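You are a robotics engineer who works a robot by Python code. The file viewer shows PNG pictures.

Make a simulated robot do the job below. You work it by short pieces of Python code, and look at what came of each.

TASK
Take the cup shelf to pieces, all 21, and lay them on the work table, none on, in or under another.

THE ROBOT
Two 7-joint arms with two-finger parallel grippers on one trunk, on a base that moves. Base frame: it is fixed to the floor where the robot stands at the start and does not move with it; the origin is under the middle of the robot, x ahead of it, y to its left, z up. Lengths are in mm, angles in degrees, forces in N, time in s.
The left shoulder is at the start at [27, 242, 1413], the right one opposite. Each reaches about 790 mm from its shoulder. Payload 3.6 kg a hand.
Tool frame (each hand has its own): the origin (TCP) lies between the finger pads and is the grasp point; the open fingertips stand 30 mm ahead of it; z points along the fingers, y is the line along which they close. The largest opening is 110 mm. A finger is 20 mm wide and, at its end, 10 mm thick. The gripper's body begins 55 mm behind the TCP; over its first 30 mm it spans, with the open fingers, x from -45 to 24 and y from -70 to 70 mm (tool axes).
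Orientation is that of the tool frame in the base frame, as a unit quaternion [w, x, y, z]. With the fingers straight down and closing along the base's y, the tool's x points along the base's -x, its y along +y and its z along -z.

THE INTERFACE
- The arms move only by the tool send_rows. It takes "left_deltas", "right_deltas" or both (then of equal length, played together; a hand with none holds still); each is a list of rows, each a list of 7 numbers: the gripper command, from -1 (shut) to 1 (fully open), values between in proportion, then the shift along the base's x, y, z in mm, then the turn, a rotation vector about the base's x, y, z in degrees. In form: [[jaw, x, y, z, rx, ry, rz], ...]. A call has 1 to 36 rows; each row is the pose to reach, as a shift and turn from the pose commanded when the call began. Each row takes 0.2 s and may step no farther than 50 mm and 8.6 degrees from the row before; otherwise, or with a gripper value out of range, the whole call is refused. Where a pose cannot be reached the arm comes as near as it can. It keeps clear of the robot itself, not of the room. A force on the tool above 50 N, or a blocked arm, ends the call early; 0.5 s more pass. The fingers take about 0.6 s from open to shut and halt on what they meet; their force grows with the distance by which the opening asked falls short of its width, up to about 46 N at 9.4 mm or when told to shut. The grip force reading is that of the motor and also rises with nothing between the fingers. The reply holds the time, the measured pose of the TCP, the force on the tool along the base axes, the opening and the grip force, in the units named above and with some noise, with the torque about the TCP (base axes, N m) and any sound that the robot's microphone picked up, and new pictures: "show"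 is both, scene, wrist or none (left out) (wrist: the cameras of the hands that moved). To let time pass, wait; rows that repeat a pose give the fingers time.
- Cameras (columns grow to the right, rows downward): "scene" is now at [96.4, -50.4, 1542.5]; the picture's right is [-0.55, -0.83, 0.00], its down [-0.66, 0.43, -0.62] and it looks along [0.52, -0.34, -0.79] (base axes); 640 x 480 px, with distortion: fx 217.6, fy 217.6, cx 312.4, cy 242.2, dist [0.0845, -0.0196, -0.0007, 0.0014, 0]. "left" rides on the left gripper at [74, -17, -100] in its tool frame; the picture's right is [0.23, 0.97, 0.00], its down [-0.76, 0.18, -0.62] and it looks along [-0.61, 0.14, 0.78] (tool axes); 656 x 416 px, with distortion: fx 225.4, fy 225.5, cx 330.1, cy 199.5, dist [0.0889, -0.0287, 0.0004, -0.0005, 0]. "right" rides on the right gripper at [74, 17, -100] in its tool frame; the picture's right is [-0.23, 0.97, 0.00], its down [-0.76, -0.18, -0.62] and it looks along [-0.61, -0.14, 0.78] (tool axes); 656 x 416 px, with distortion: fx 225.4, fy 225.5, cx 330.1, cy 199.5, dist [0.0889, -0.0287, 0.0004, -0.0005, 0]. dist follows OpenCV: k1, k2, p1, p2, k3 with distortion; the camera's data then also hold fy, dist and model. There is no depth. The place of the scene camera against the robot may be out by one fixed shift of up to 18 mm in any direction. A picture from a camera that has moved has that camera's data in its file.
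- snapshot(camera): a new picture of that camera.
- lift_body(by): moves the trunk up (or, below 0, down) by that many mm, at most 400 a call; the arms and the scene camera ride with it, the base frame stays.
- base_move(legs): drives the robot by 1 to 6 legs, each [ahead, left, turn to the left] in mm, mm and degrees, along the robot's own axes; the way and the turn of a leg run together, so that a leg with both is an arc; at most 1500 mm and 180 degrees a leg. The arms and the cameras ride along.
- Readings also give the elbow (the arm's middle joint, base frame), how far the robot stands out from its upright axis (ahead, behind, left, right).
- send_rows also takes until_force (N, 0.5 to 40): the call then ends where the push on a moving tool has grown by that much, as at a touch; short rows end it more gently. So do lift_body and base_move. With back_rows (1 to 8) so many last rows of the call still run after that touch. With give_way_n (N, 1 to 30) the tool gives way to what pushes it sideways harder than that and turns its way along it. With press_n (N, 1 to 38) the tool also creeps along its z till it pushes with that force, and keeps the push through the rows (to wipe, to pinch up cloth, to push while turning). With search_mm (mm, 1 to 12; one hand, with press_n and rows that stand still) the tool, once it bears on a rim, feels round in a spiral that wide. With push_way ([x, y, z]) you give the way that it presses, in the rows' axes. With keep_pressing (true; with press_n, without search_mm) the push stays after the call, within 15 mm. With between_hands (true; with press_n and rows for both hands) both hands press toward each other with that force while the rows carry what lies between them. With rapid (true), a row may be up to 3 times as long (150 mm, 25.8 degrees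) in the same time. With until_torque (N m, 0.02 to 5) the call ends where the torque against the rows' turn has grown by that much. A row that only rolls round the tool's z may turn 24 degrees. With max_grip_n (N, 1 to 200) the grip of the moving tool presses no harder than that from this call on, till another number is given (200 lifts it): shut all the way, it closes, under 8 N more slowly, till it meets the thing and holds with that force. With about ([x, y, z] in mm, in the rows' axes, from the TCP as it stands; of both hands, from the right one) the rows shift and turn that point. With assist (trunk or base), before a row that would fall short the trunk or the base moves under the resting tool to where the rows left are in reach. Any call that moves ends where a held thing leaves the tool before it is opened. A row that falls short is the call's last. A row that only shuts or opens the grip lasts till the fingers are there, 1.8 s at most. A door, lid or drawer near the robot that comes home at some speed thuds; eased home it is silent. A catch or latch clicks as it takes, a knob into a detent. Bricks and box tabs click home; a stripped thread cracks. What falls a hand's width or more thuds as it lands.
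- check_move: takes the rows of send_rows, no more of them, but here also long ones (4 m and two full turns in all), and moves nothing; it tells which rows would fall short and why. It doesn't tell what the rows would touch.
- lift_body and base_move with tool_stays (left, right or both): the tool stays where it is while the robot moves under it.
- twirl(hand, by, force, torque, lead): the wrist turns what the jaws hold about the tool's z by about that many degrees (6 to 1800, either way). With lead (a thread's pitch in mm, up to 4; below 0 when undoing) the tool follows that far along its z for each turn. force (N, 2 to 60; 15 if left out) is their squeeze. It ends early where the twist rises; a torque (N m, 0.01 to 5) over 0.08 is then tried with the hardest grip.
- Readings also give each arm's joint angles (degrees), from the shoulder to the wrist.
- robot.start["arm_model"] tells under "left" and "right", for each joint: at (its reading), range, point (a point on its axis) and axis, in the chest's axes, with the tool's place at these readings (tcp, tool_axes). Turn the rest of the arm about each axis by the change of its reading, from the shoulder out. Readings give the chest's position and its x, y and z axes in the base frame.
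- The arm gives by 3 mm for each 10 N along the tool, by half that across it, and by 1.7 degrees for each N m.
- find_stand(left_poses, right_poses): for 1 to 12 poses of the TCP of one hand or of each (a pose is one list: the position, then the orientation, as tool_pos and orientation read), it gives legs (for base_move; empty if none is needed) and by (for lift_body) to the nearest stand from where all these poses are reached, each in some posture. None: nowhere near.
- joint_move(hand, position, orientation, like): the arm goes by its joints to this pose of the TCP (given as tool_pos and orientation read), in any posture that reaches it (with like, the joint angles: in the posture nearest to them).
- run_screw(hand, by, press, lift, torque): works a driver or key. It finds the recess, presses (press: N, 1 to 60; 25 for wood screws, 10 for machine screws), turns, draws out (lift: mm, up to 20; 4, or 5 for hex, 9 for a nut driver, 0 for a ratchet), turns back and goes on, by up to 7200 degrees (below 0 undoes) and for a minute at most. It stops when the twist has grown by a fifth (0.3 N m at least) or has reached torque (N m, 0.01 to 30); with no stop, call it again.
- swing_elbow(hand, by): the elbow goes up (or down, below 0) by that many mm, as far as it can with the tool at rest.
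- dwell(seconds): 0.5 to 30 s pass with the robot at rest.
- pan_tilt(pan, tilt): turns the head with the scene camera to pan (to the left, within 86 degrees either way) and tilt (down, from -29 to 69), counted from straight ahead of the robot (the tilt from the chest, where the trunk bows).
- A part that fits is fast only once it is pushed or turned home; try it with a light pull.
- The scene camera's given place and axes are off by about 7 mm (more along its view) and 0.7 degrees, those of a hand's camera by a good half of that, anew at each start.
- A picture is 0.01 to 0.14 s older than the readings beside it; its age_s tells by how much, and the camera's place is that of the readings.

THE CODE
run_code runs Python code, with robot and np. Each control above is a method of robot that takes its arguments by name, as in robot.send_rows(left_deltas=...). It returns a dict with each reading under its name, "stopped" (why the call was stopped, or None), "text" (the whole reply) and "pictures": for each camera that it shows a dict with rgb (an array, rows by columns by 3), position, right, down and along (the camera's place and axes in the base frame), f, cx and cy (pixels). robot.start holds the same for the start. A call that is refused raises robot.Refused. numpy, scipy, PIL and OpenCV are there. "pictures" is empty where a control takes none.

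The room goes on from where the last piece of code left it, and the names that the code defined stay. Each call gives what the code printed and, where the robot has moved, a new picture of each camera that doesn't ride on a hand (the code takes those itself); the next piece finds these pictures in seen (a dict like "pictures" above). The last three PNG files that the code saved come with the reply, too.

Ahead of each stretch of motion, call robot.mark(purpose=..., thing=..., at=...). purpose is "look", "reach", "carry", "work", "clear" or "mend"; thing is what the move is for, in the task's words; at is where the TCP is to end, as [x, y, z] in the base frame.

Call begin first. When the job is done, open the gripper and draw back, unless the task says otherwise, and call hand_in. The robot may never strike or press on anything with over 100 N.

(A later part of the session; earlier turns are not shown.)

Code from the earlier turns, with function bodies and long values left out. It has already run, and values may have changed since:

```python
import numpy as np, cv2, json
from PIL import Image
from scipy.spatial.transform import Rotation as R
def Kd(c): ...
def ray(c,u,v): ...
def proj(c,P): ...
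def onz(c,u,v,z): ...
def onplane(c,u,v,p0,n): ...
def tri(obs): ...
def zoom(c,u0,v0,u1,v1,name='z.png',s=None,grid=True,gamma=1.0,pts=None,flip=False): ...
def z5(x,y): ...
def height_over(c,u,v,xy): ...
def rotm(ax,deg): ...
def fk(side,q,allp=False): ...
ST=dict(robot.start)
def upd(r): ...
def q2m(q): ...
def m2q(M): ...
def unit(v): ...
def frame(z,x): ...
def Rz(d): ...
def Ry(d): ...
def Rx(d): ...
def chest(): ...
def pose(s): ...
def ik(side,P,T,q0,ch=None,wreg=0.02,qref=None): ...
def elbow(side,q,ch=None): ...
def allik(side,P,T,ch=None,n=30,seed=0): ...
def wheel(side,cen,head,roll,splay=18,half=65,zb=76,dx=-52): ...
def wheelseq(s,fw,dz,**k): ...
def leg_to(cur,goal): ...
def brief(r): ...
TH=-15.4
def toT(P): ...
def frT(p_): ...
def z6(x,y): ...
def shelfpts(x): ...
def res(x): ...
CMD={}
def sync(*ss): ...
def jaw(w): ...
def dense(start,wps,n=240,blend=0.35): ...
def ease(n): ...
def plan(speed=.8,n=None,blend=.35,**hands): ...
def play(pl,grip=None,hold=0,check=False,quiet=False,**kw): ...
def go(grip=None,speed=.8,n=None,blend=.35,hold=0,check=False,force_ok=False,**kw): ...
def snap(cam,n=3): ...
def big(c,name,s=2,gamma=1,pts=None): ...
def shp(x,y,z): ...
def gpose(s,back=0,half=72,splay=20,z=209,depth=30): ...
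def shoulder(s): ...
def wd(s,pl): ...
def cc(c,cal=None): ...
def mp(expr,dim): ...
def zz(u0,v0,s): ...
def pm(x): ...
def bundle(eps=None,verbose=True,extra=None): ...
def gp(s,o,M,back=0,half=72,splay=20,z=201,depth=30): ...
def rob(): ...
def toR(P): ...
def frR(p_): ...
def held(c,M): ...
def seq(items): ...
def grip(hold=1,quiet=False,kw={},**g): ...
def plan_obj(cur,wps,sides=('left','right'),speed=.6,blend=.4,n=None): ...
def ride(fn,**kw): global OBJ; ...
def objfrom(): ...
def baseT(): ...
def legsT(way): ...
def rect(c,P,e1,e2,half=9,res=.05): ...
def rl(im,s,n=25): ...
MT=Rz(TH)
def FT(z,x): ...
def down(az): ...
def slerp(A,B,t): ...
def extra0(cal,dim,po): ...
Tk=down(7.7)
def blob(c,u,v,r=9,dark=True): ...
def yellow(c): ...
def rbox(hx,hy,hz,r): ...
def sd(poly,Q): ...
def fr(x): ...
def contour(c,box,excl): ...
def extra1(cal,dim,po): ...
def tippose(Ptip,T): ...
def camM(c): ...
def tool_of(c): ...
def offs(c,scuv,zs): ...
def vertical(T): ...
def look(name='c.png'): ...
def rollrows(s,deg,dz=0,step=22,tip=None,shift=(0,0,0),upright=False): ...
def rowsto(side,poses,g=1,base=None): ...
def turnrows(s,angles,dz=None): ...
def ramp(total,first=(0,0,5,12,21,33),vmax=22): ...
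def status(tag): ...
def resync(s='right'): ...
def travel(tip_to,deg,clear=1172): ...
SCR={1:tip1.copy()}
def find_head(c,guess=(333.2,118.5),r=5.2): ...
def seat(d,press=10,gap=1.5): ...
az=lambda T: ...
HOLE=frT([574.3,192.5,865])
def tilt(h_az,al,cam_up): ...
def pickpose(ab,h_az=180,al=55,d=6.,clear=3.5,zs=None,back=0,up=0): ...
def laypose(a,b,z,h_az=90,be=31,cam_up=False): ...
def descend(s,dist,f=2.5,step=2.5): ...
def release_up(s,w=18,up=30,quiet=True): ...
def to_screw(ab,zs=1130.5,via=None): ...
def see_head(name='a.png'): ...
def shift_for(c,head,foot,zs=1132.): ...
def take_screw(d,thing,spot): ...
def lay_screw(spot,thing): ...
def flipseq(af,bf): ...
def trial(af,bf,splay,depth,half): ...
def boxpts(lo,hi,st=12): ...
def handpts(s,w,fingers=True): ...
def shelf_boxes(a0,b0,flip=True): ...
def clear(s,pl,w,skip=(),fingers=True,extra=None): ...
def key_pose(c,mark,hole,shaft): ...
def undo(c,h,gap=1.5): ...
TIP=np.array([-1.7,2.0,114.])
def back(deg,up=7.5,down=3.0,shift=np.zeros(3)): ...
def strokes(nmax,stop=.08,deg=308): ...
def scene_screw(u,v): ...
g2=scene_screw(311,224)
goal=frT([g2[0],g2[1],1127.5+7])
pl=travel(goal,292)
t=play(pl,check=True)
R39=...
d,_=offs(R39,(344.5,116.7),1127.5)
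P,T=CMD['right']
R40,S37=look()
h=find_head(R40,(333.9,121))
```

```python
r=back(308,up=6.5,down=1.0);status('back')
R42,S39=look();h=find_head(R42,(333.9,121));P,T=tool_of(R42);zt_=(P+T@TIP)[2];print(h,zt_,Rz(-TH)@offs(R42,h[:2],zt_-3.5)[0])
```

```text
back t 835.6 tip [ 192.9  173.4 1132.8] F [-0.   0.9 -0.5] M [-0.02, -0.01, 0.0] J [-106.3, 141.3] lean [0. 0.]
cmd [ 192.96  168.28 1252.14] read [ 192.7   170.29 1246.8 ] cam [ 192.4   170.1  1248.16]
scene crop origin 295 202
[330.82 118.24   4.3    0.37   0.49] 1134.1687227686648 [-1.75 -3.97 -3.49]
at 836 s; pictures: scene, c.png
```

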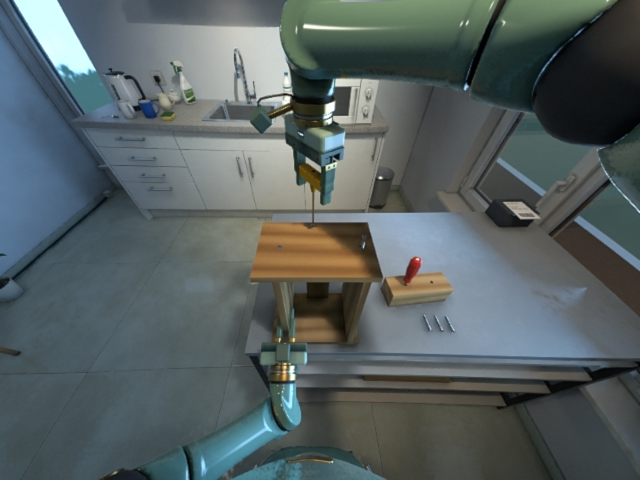

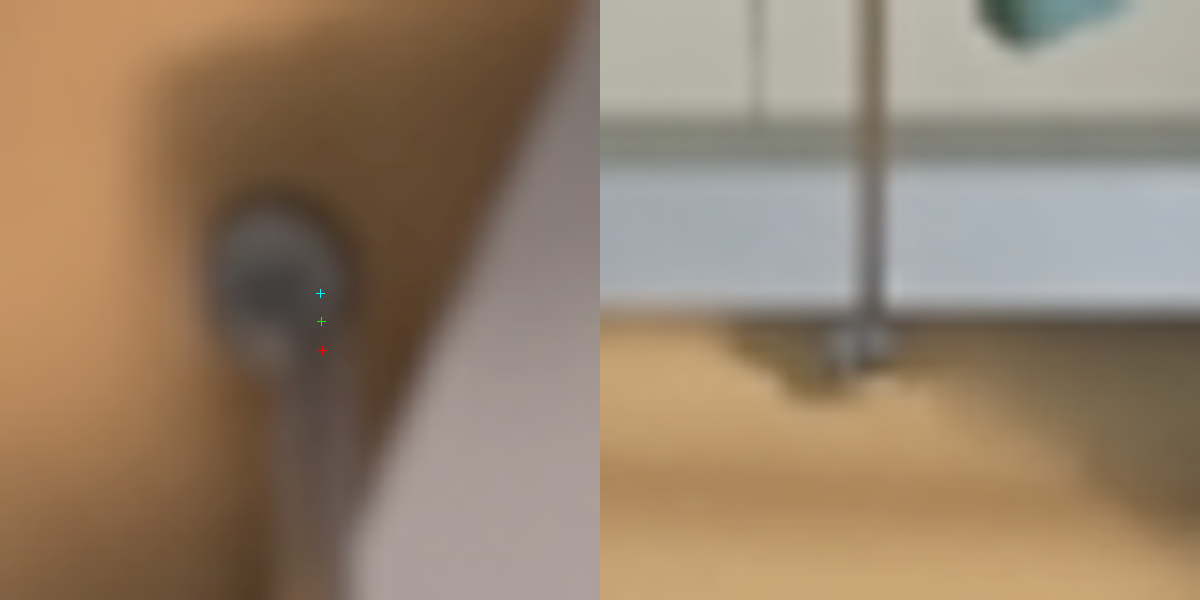

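```python
d,_=offs(R42,(331.0,118.8),zt_-3.8);print(Rz(-TH)@d,ST['left_force'],ST['left_torque'],toT(pose('left')[0]))
P,T=CMD['right'];r=play({'right':[(P+d*[1,1,0],T)]*3},quiet=True)
R43,S40=look();h=find_head(R43,(333.9,121));P,T=tool_of(R43);zt_=(P+T@TIP)[2];print(h,zt_,Rz(-TH)@offs(R43,h[:2],1130.3)[0])
```

```text
[-1.23 -3.57 -3.79] [0.1, 0.1, -6.0] [0.49, -0.41, 0.1] [122.6   49.33 896.2 ]
cmd [ 191.73  164.71 1252.14] read [ 190.82  166.55 1249.2 ] cam [ 191.52  165.52 1249.64]
scene crop origin 295 203
[334.46 121.43   4.62   0.34   0.44] 1135.656191158509 [ 0.33  0.74 -5.34]
at 837 s; pictures: scene, c.png
```

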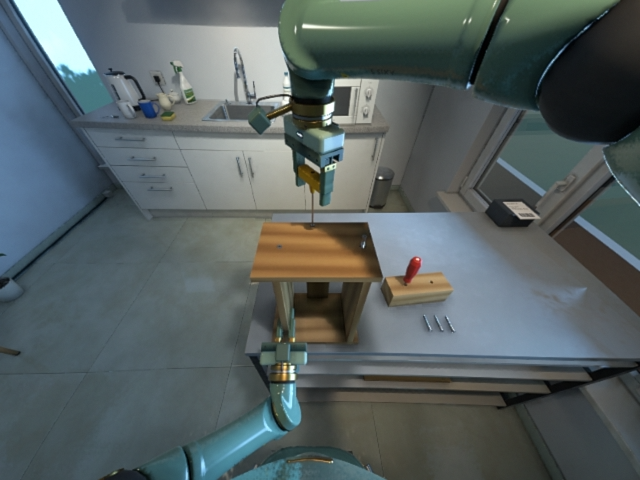

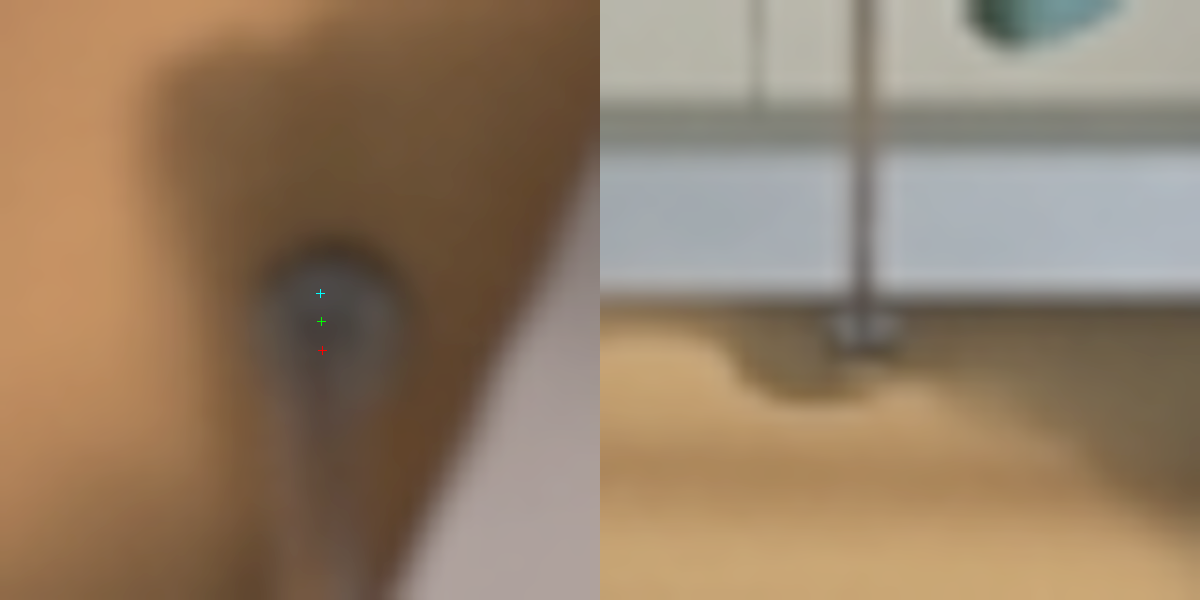

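```python
P,T=CMD['left'];r=play({'left':[(P-[0,0,z],T) for z in(2,4,5.5,5.5)]},quiet=True);print(ST['left_force'],ST['left_torque'],toT(pose('left')[0]))
R44,S41=look();h=find_head(R44,(333.9,121));P,T=tool_of(R44);print(h,(P+T@TIP)[2],Rz(-TH)@offs(R44,h[:2],1130.3)[0])
```

```text
[-6.6, -2.9, 14.0] [-0.4, 0.02, -0.14] [122.92  49.31 895.7 ]
cmd [ 191.73  164.71 1252.14] read [ 190.48  163.66 1247.9 ] cam [ 189.86  163.94 1249.59]
scene crop origin 295 203
[334.53 123.52   5.09   0.34   0.37] 1135.6072200855783 [ 2.15  1.59 -5.29]
at 838 s; pictures: scene, c.png
```

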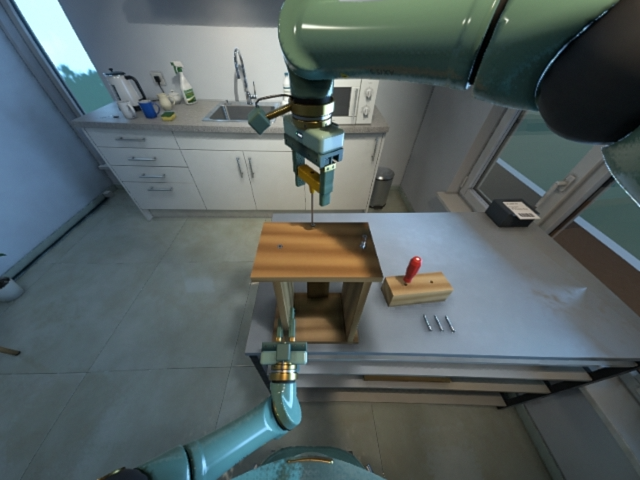

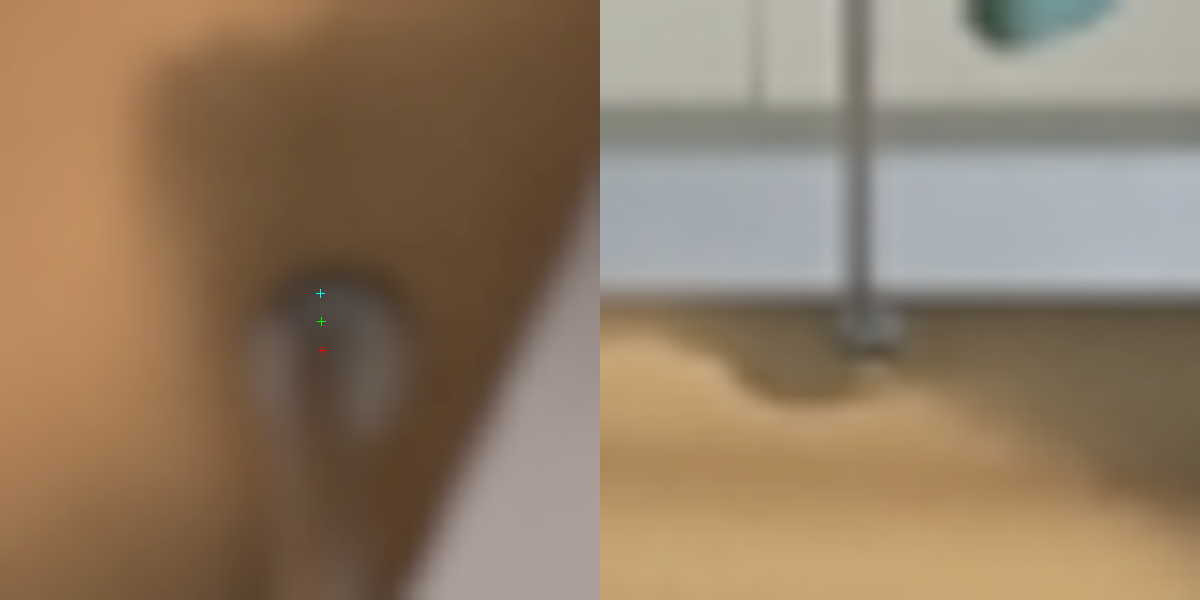

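```python
d,_=offs(R44,h[:2],1130.3)
P,T=CMD['right'];r=play({'right':[(P+d*[1,1,0]+[0,0,-3],T)]*2},quiet=True)
r=play(turnrows('right',ramp(308,first=(0,0,5,11,18,26,35,45,56,68))),press_n=6,quiet=True);status('end')
if abs(ST['right_torque'][2])>.2: strokes(15,stop=.07)
R45,S42=look()
```

```text
end t 844.1 tip [ 193.3  169.7 1131.7] F [-1.7 -1.   4.8] M [-0.07, 0.26, -0.61] J [-164.5, -125.4] lean [-0.01 -0.  ]
end t 852.5 tip [ 191.7  170.6 1132.4] F [-1.3 -1.6  4.5] M [-0.09, 0.19, -0.63] J [-164.6, -126.2] lean [-0. -0.]
end t 861.2 tip [ 194.8  170.2 1133.7] F [ 0.4 -1.   5.6] M [-0.18, -0.04, -0.53] J [-164.7, -125.7] lean [0. 0.]
end t 870.1 tip [ 193.6  169.9 1136.8] F [-0.6 -0.4  6.4] M [-0.04, -0.01, -0.5] J [-164.7, -125.8] lean [0. 0.]
end t 879.6 tip [ 192.9  169.7 1137.6] F [ 4.  -0.8  5.8] M [-0.22, -0.32, -0.46] J [-164.8, -125.5] lean [ 0. -0.]
end t 888.5 tip [ 194.4  171.8 1141.2] F [0.4 2.4 6.2] M [0.23, -0.09, -0.39] J [-164.8, -125.3] lean [0.   0.01]
end t 897.5 tip [ 193.3  172.  1143.8] F [ 2.9 -0.2  3.2] M [0.0, -0.28, -0.34] J [-164.9, -125.9] lean [0.01 0.01]
end t 906.4 tip [ 193.6  170.7 1145. ] F [-1.2  2.1  6.4] M [0.13, 0.08, -0.32] J [-164.8, -126.0] lean [0. 0.]
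end t 915.3 tip [ 193.2  170.3 1148.7] F [ 2.  -0.6  6.2] M [-0.09, -0.28, -0.24] J [-165.0, -126.2] lean [ 0.01 -0.  ]
end t 924.3 tip [ 193.6  171.6 1150.5] F [ 0.8 -0.2  5.3] M [0.02, -0.06, -0.2] J [-164.9, -125.8] lean [0.   0.01]
end t 933.4 tip [ 192.2  172.  1154.1] F [-0.5  0.4  3.1] M [0.13, -0.05, -0.01] J [-165.0, -126.7] lean [-0.01  0.  ]
cmd [ 192.96  167.15 1294.14] read [ 190.88  170.1  1268.1 ] cam [ 190.12  169.44 1267.95]
scene crop origin 295 197
at 934 s; pictures: scene, c.png
```

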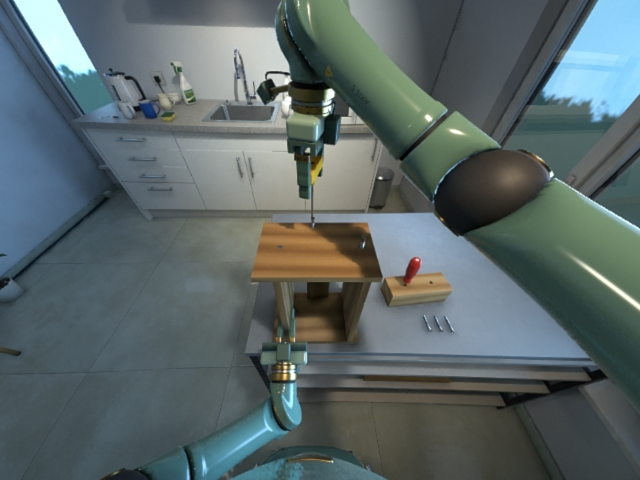

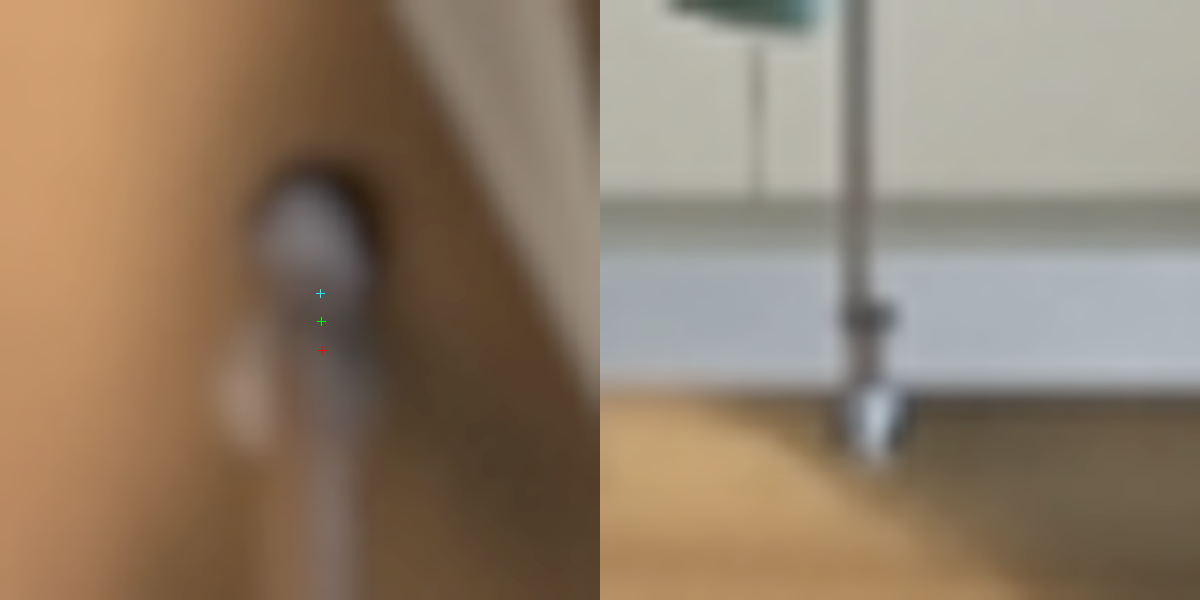

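```python
r=back(308,up=6.5,down=1.5,shift=MT@np.array([1.2,-.5,0]));status('back')
R46,S43=look();h=find_head(R46,(333.9,122));P,T=tool_of(R46);zt_=(P+T@TIP)[2];print(h,zt_,Rz(-TH)@offs(R46,h[:2],1153.8)[0]);zoom(cc(R46),300,100,370,230,'b.png',gamma=.7)
```

```text
back t 938.9 tip [ 193.5  169.9 1155.6] F [-0.3  0.1 -0.3] M [-0.02, 0.02, 0.0] J [-110.3, 143.4] lean [ 0. -0.]
cmd [ 196.13  165.46 1299.14] read [ 193.15  167.51 1269.6 ] cam [ 193.3   167.02 1271.41]
scene crop origin 296 196
[334.91 120.92   4.32   0.39   0.4 ] 1157.40848506498 [-0.84  0.65 -3.61]
at 939 s; pictures: scene, c.png, b.png
```

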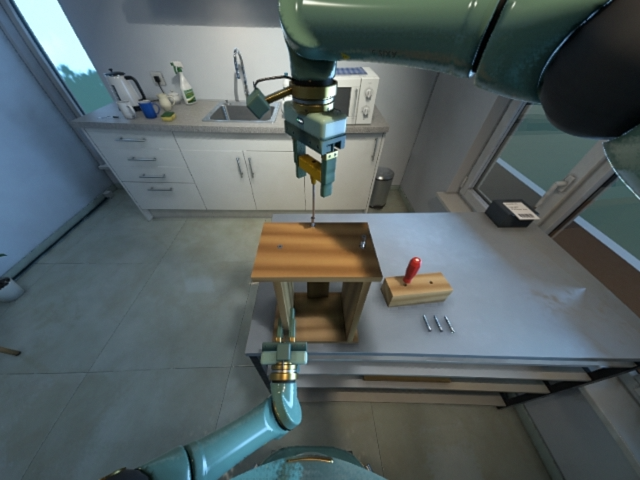

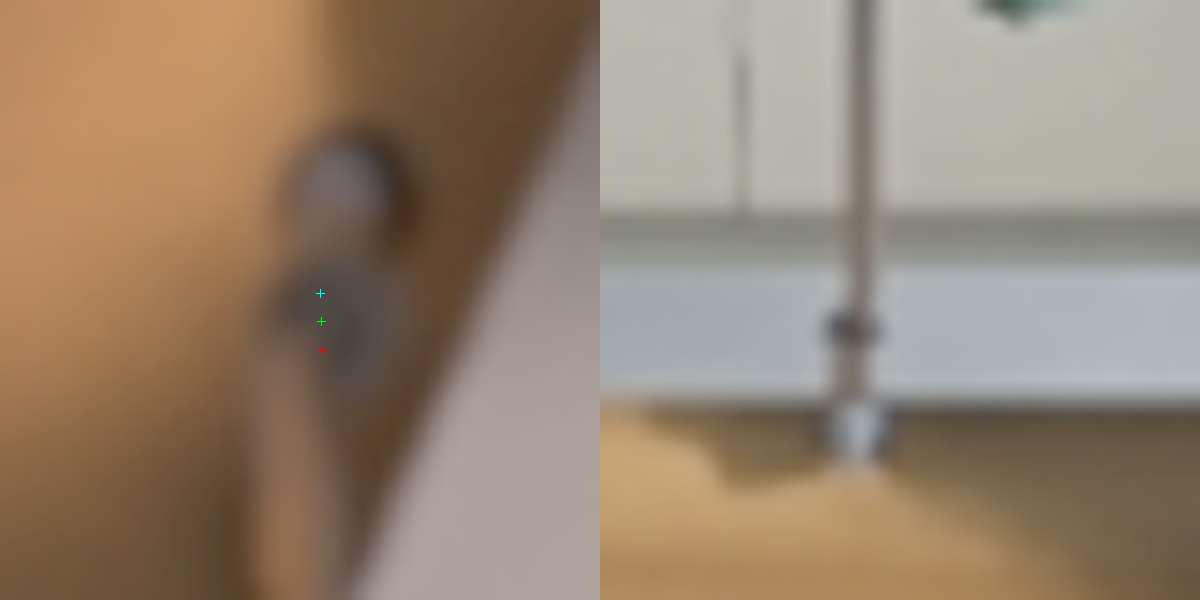

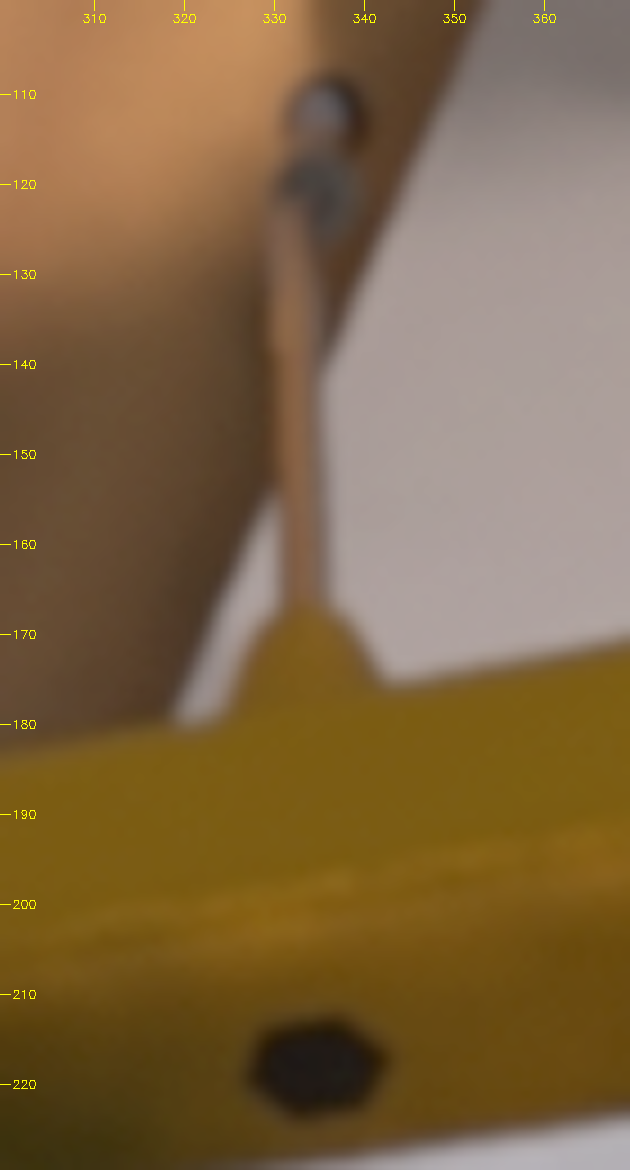

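```python
TIP=np.array([-2.,.1,112.3]);TZ=112.3;TIPUV=(332.0,123.9)
P,T=tool_of(R46);zt_=(P+T@TIP)[2];d,_=offs(R46,(334.6,121.6),zt_-4.5);print(Rz(-TH)@d)
P,T=CMD['right'];r=play({'right':[(P+d*[1,1,0]+[0,0,-1.5],T)]*2},quiet=True)
r=play(turnrows('right',ramp(308,first=(0,0,5,11,18,26,35,45,56,68))),press_n=6,quiet=True);status('end')
if abs(ST['right_torque'][2])>.08: strokes(5,stop=.07)
R47,S44=look()
```

```text
[-1.4   2.16 -4.5 ]
end t 945.5 tip [ 193.9  170.7 1154.1] F [-1.4 -1.3  5. ] M [-0.07, 0.12, -0.12] J [-164.7, -126.7] lean [-0.  0.]
end t 954.4 tip [ 194.9  169.9 1157.5] F [ 0.1 -0.8  4.3] M [0.01, 0.01, -0.1] J [-164.9, -126.4] lean [-0.  0.]
end t 963.4 tip [ 193.5  171.4 1157.7] F [-0.6 -0.8  4.9] M [-0.03, 0.0, 0.01] J [-165.0, -126.7] lean [-0.  0.]
cmd [ 194.08  168.87 1306.64] read [ 191.79  171.7  1270.  ] cam [ 191.35  171.16 1270.83]
scene crop origin 296 195
at 964 s; pictures: scene, c.png
```

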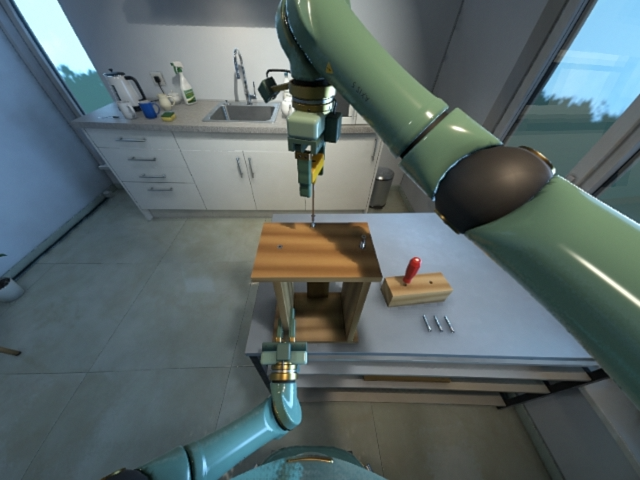

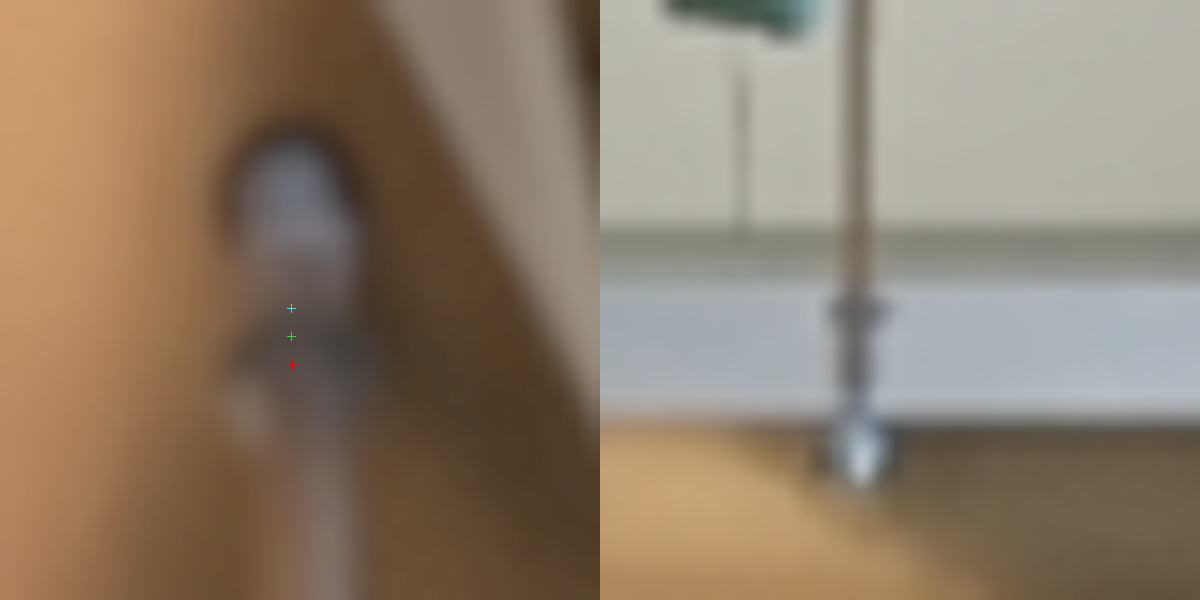

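```python
resync();P,T=CMD['right'];SCR[5]=toT(P+T@TIP);print(SCR[5])
g3=scene_screw(279.5,246);print(g3)
if np.hypot(g3[0]-121,g3[1]-101)>6: g3=np.array([121,101,0])
goal=frT([g3[0]+2,g3[1]-1,1127.5+7])
robot.mark(purpose='work',thing='third screw of the second side',at=list(goal+[0,0,112]))
pl=travel(goal,296);t=play(pl,check=True);print(t)
if 'short' not in t:
    r=play(pl,hold=2,rapid=True)
    R48,S45=look();h=find_head(R48,(332.5,121));print(h,Rz(-TH)@offs(R48,h[:2],1127.5)[0]);zoom(cc(R48),300,100,370,230,'b.png',gamma=.7)
```

```text
[ 196.02  168.38 1156.22]
(np.float64(279.44025735294116), np.float64(246.13235294117646))
[ 119.91  102.95 1127.5 ]
every row is in reach
t=969.0 stopped=None
L p=[488.7, -707.1, 894.8] F=[-2.4, -1.6, -4.4] M=[0.59, -0.79, 0.11] w=15.9 g=46.4 q=[11, 6, -62, 57, -86, -87, 159]
R p=[498.4, -653.0, 1246.4] F=[0.7, 0.1, -0.9] M=[0.03, 0.04, -0.04] w=75.0 g=44.4 q=[116, -6, -106, 65, 151, -102, 140]
right joints allow a turn about the tool's z of: [40.0, -350.0]
cmd [ 120.62  100.42 1246.8 ] read [ 118.    104.07 1246.4 ] cam [ 118.52  103.27 1247.52]
scene crop origin 262 223
[329.48 123.27   5.51   0.32   0.39] [ 3.27 -0.7  -7.72]
at 969 s; pictures: scene, c.png, b.png
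```

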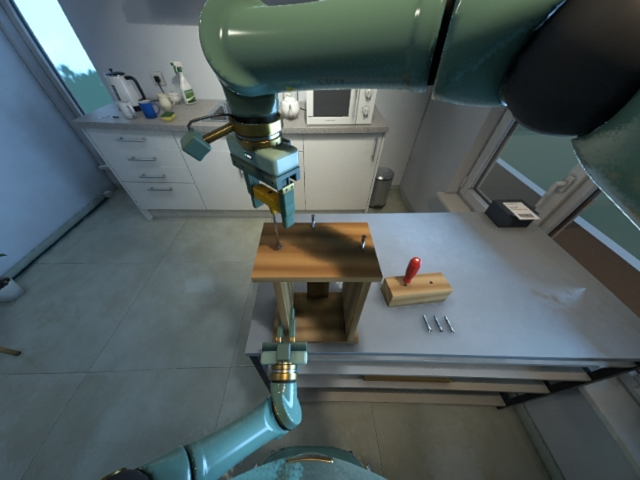

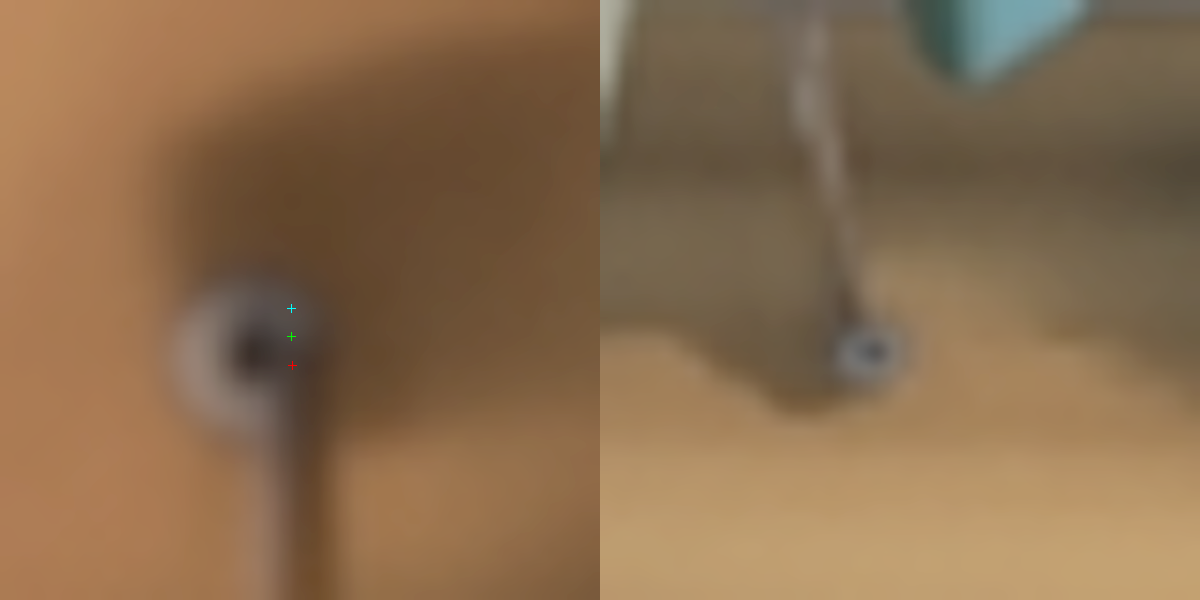

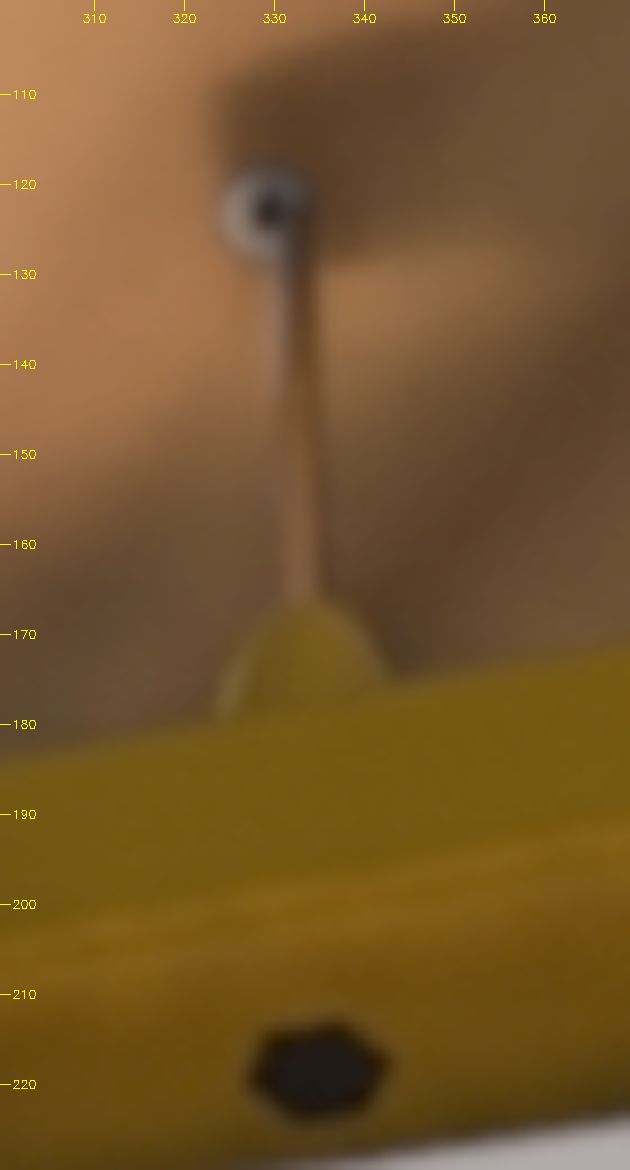

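```python
d,_=offs(R48,(329.4,122.9),1127.5)
P,T=CMD['right'];r=go(right=[(P+d+[0,0,4.5],T)],n=2,hold=2,quiet=True)
R49,S46=look('a.png');h=find_head(R49,(332,122));dd=offs(R49,h[:2],1127.5)[0];print(h,Rz(-TH)@dd)
if np.hypot(dd[0],dd[1])<2 and 4<h[2]<6:
    undo(R49,h)
    R50,S47=look()
```

```text
cmd [ 123.64   99.45 1243.58] read [ 122.05  102.91 1242.8 ] cam [ 120.98  101.82 1244.46]
scene crop origin 263 224
[332.51 122.49   5.2    0.32   0.52] [ 0.05  0.66 -4.67]
seat t 975.5 tip [ 123.  104. 1127.] F [ 0.4 -1.5  8.7] M [-0.11, 0.06, -0.61] J [-118.4, 67.1] lean [-0.01 -0.01]
end t 978.4 tip [ 121.8  104.  1129.9] F [-1.1 -1.   5.9] M [-0.09, 0.09, -0.63] J [-164.4, -113.7] lean [-0.01  0.  ]
end t 987.0 tip [ 122.1  103.  1131. ] F [ 0.9 -1.3  7.7] M [-0.23, -0.1, -0.63] J [-164.5, -114.0] lean [-0. -0.]
end t 995.6 tip [ 122.4  104.2 1133.9] F [-1.2  0.6  7.5] M [0.09, 0.18, -0.54] J [-164.6, -113.2] lean [-0.01  0.01]
end t 1004.4 tip [ 122.8  103.9 1136.2] F [-1.3 -0.8  6.4] M [-0.01, 0.29, -0.5] J [-164.5, -114.1] lean [-0. -0.]
end t 1012.9 tip [ 121.2  103.  1138. ] F [0.9 0.2 5.8] M [0.0, -0.07, -0.48] J [-164.6, -113.7] lean [-0.  0.]
end t 1021.6 tip [ 122.7  105.4 1141.4] F [1.1 0.  6.3] M [0.01, -0.05, -0.43] J [-164.7, -113.7] lean [-0.    0.01]
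end t 1030.2 tip [ 122.8  104.  1143.8] F [-0.7  0.7  6.9] M [0.09, -0.06, -0.35] J [-164.8, -114.2] lean [-0.    0.01]
end t 1039.1 tip [ 121.4  105.3 1146.9] F [-0.1  0.7  5.4] M [0.1, -0.08, -0.29] J [-164.8, -114.0] lean [-0.    0.01]
end t 1047.9 tip [ 121.6  104.8 1148.9] F [1.4 2.  6.4] M [0.13, -0.15, -0.28] J [-164.9, -114.0] lean [0.   0.01]
end t 1056.7 tip [ 120.9  105.4 1151. ] F [1.1 0.5 5.6] M [0.0, -0.16, -0.21] J [-164.9, -114.4] lean [-0.    0.01]
end t 1065.6 tip [ 121.9  105.3 1152.5] F [1.2 1.6 6.3] M [0.07, -0.17, -0.18] J [-164.9, -114.5] lean [0. 0.]
end t 1074.4 tip [ 121.5  104.7 1156.4] F [ 0.4 -0.2  4.8] M [-0.04, -0.11, -0.12] J [-164.9, -115.1] lean [0. 0.]
end t 1083.1 tip [ 120.4  105.3 1156.9] F [-0.5  0.3  5.6] M [-0.02, 0.02, -0.02] J [-165.0, -115.1] lean [-0.  0.]
cmd [ 123.58  102.65 1294.41] read [ 118.86  105.45 1269.2 ] cam [ 120.53  106.57 1270.44]
scene crop origin 262 215
at 1083 s; pictures: scene, a.png, c.png
```

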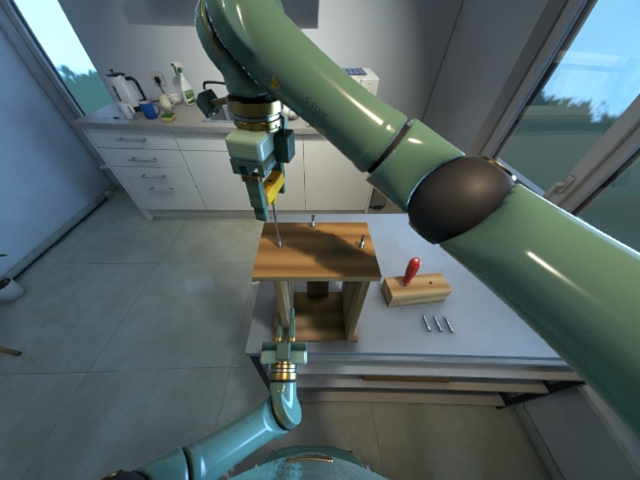

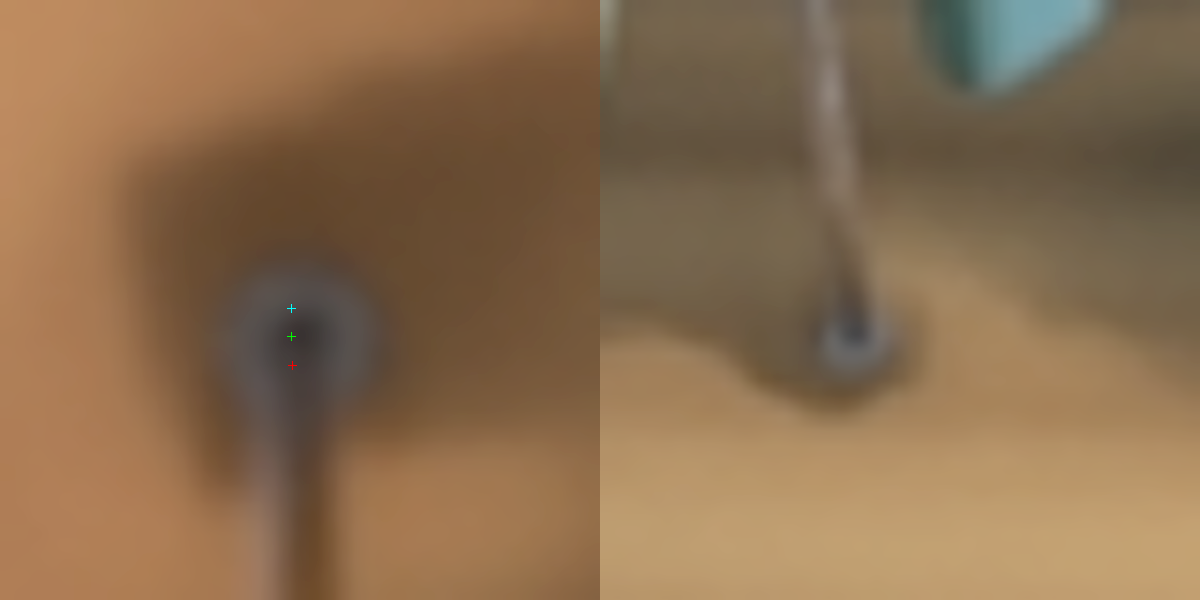

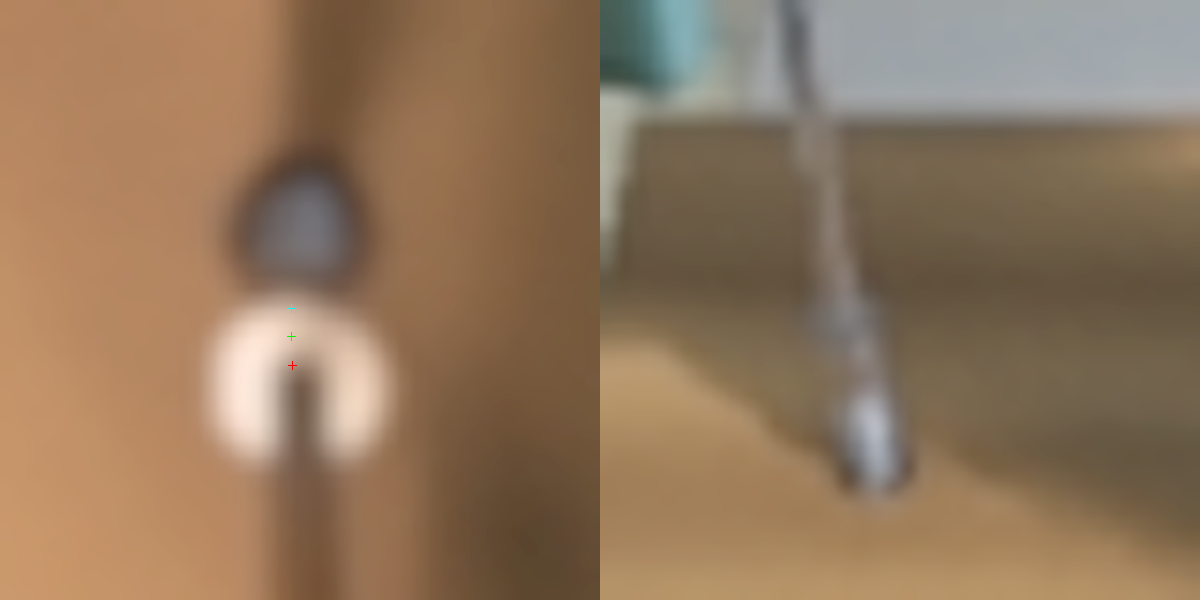

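```python
c=snap('scene',3)
Image.fromarray(cv2.resize(c['rgb'],None,fx=2,fy=2,interpolation=cv2.INTER_CUBIC)).save('a.png')
print({k:v for k,v in ST.items() if k not in('text','pictures')})
```

```text
{'stopped': None, 'clock': 1083.1, 'left_tool_pos': [487.5, -707.3, 896.7], 'left_orientation': [0.629, -0.37, 0.484, 0.483], 'left_force': [-2.4, 0.7, -1.6], 'left_torque': [0.24, -0.63, -0.16], 'left_gripper_width': 16.0, 'left_grasp_force': 46.3, 'left_joint angles': [10.2, 6.1, -62.1, 58.0, -86.3, -85.3, 157.8], 'left_elbow': [230.6, -965.6, 1028.1], 'right_tool_pos': [499.6, -651.9, 1269.2], 'right_orientation': [-0.002, 0.245, 0.969, 0.001], 'right_force': [-0.4, 0.4, 5.6], 'right_torque': [-0.02, 0.02, -0.02], 'right_gripper_width': 75.0, 'right_grasp_force': 45.5, 'right_joint angles': [88.0, -11.4, -55.3, 62.7, 142.8, -165.0, -115.1], 'right_elbow': [685.5, -830.6, 1329.8], 'trunk travel left (down, up)': [-450.0, 313.0], 'robot x, y, heading': [448.6, -1119.3, 74.4], 'stands out': [524.0, 316.0, 328.0, 304.0], 'chest position': [448.5, -1102.1, 1340.2], 'chest axes': [[0.269, 0.9621, -0.0456], [-0.9631, 0.2693, -0.0002], [0.0121, 0.044, 0.999]], 'head pan, tilt': [-0.1, 45.0], 'arm_model': {'left': {'at': [86.44, 56.94, -74.18, 91.28, 133.03, -127.47, 79.15], 'range': [[-66.0, 170.0], [-23.0, 147.0], [-147.0, 147.0], [2.0, 144.0], [-164.0, 164.0], [-164.0, 164.0], [-172.0, 172.0]], 'point': [[19.5, 173.7, 0.2], [19.5, 241.7, 0.2], [70.4, 320.2, -2.9], [213.3, 487.9, -3.8], [304.3, 462.0, 15.9], [462.8, 355.6, 59.6], [463.9, 355.5, 4.6]], 'axis': [[0.0, -1.0, 0.0], [0.0617, 0.0, 0.9981], [-0.5444, -0.8381, 0.0337], [0.1687, -0.1488, -0.9744], [-0.8094, 0.5433, -0.2231], [-0.8606, -0.1634, 0.4823], [-0.0209, 0.0002, 0.9998]], 'slides': [False, False, False, False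, False, False, False], 'tcp': [466.8, 355.5, -130.3], 'tool_axes': [[-0.9998, -0.0006, -0.0209], [-0.0005, 1.0, -0.0003], [0.0209, -0.0002, -0.9998]]}, 'right': {'at': [70.08, 14.12, 92.14, 117.86, 61.29, 127.78, 3.87], 'range': [[-66.0, 170.0], [-23.0, 147.0], [-147.0, 147.0], [2.0, 144.0], [-164.0, 164.0], [-164.0, 164.0], [-172.0, 172.0]], 'point': [[19.5, -173.7, 0.3], [19.5, -241.7, 0.3], [104.8, -264.5, -30.6], [296.9, -346.0, -101.3], [258.2, -434.0, -91.1], [132.8, -579.5, -52.6], [134.0, -579.5, -107.6]], 'axis': [[0.0, -1.0, 0.0], [-0.3403, 0.0, -0.9403], [0.9119, -0.2439, -0.33], [-0.3315, 0.0362, -0.9428], [-0.64, -0.7429, 0.1965], [0.0685, -0.8641, -0.4986], [0.0204, -0.0004, -0.9998]], 'slides': [False, False, False, False, False, False, False], 'tcp': [136.7, -579.5, -242.6], 'tool_axes': [[-0.9998, 0.0001, -0.0204], [0.0001, 1.0, -0.0004], [0.0204, -0.0004, -0.9998]]}}, "left joints allow a turn about the tool's z of": [330.0, -10.0], "right joints allow a turn about the tool's z of": [340.0, -50.0], 'left_mean force': [0.2, 0.29, -5.18], 'right_mean force': [0.09, -0.04, -0.81], 'turned': -860.0, 'stopped in row 8 (right hand)': "the force on the tool changed by as much as was asked; the commanded pose now lies on the row's line, as far along as the tool got", 'stopped in row 5 (right hand)': "the force on the tool changed by as much as was asked; the commanded pose now lies on the row's line, as far along as the tool got"}
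at 1083 s; pictures: a.png
```

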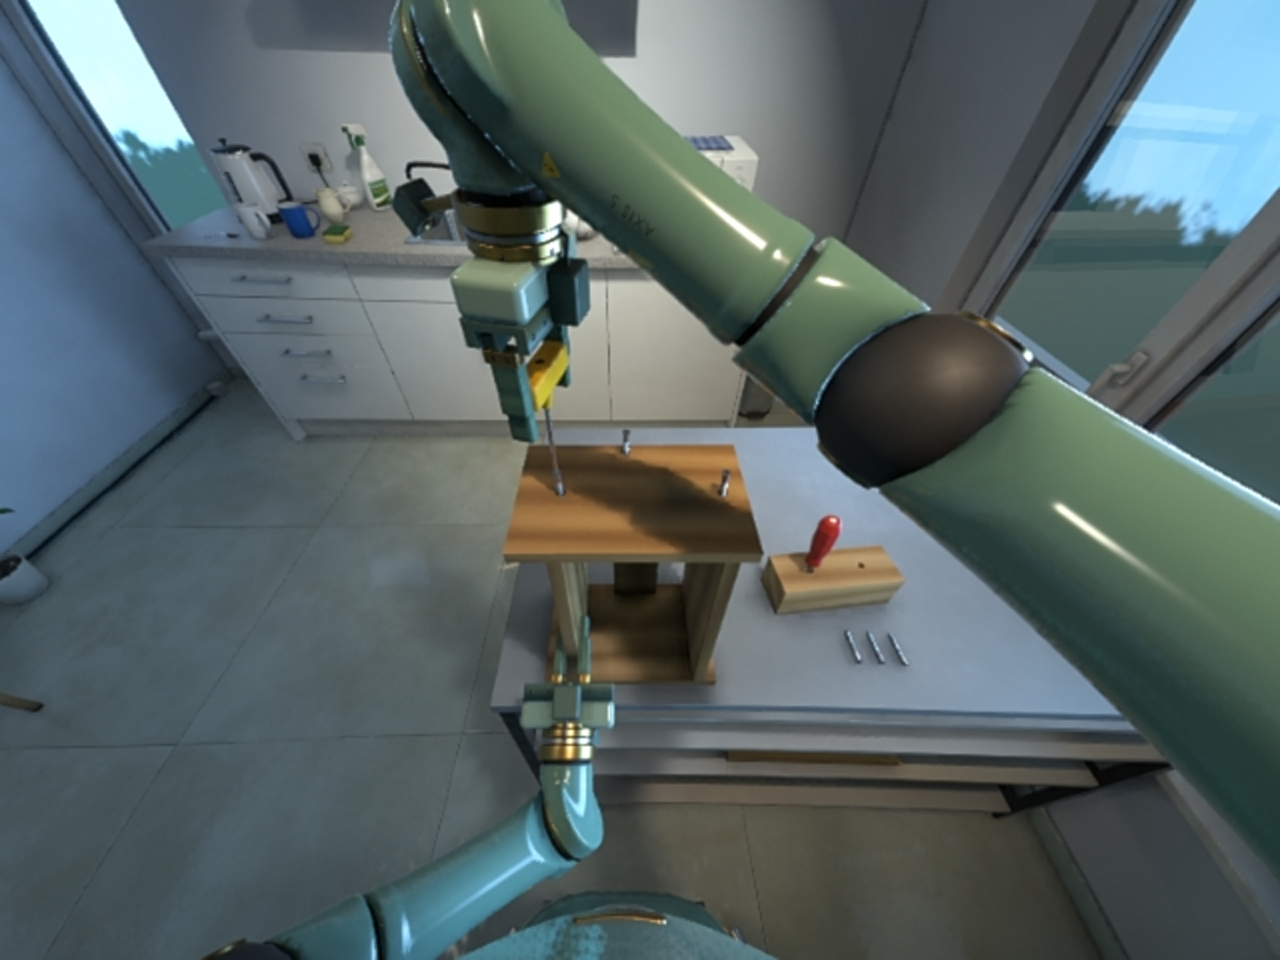

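```python
P,T=pose('right');CMD['right']=(P-np.array([0,0,5.6/3.3]),CMD['right'][1])
P,T=CMD['right'];print(toT(P),az(T),np.degrees(R.from_matrix(pose('right')[1]@T.T).as_rotvec()))
Pk,_=tippose(HOLE+[0,0,14],Tk)
robot.mark(purpose='carry',thing='hex key',at=list(frT([575,191,921])))
r=play({'right':[(P+[0,0,z],T) for z in(5,12)]},quiet=True);print(r['stopped'],ST['right_force'])
w=[(P+[0,0,24],T),(frT([300,110,1300]),slerp(T,Tk,.3)),(frT([540,170,1230]),slerp(T,Tk,.75)),(HOLE+[0,0,200],Tk),(Pk,Tk)]
pl=plan(right=w,speed=.85)
print(len(pl['right']),clear('right',pl['right'],75,skip=('key',),extra=np.array([TIP*t for t in np.linspace(0,1,10)])))
print(play(pl,check=True))
```

```text
[ 118.86  105.45 1267.5 ] 166.99999999999997 [0.17 0.19 0.02]
None [0.4, 0.3, -0.8]
30 {'block': (13, 29)}
every row is in reach
at 1084 s; pictures: scene
```

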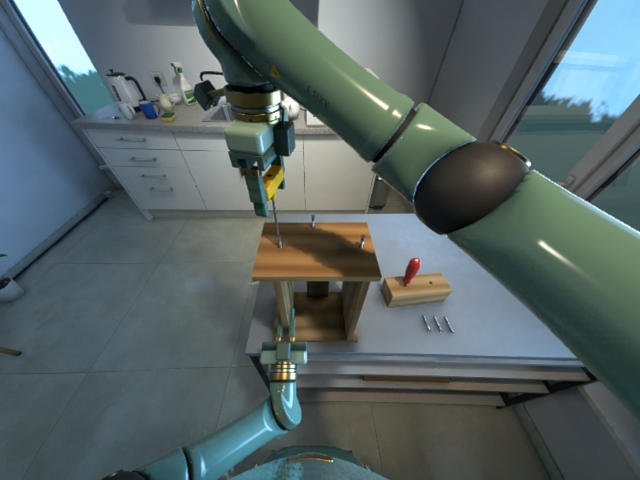

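```python
r=play(pl,hold=1)
c,s_=look('c.png')
k=cc(c);print(proj(k,HOLE))
zoom(k,290,90,380,170,'a.png',gamma=.8,pts=[HOLE])
```

```text
t=1094.9 stopped=None
L p=[487.6, -707.1, 896.6] F=[-3.0, 0.0, -3.1] M=[0.78, -0.62, -0.07] w=15.9 g=46.0 q=[10, 6, -62, 58, -86, -86, 158]
R p=[964.2, -689.5, 990.6] F=[0.7, -0.6, -0.8] M=[-0.02, 0.04, 0.0] w=75.0 g=44.6 q=[77, 42, -93, 56, 112, -86, -58]
right joints allow a turn about the tool's z of: [240.0, -110.0]
cmd [576.27 192.87 991.3 ] read [576.77 192.58 990.6 ] cam [576.16 191.85 991.39]
scene crop origin 412 260
[[333.67 119.85]]
at 1095 s; pictures: scene, c.png, a.png
```

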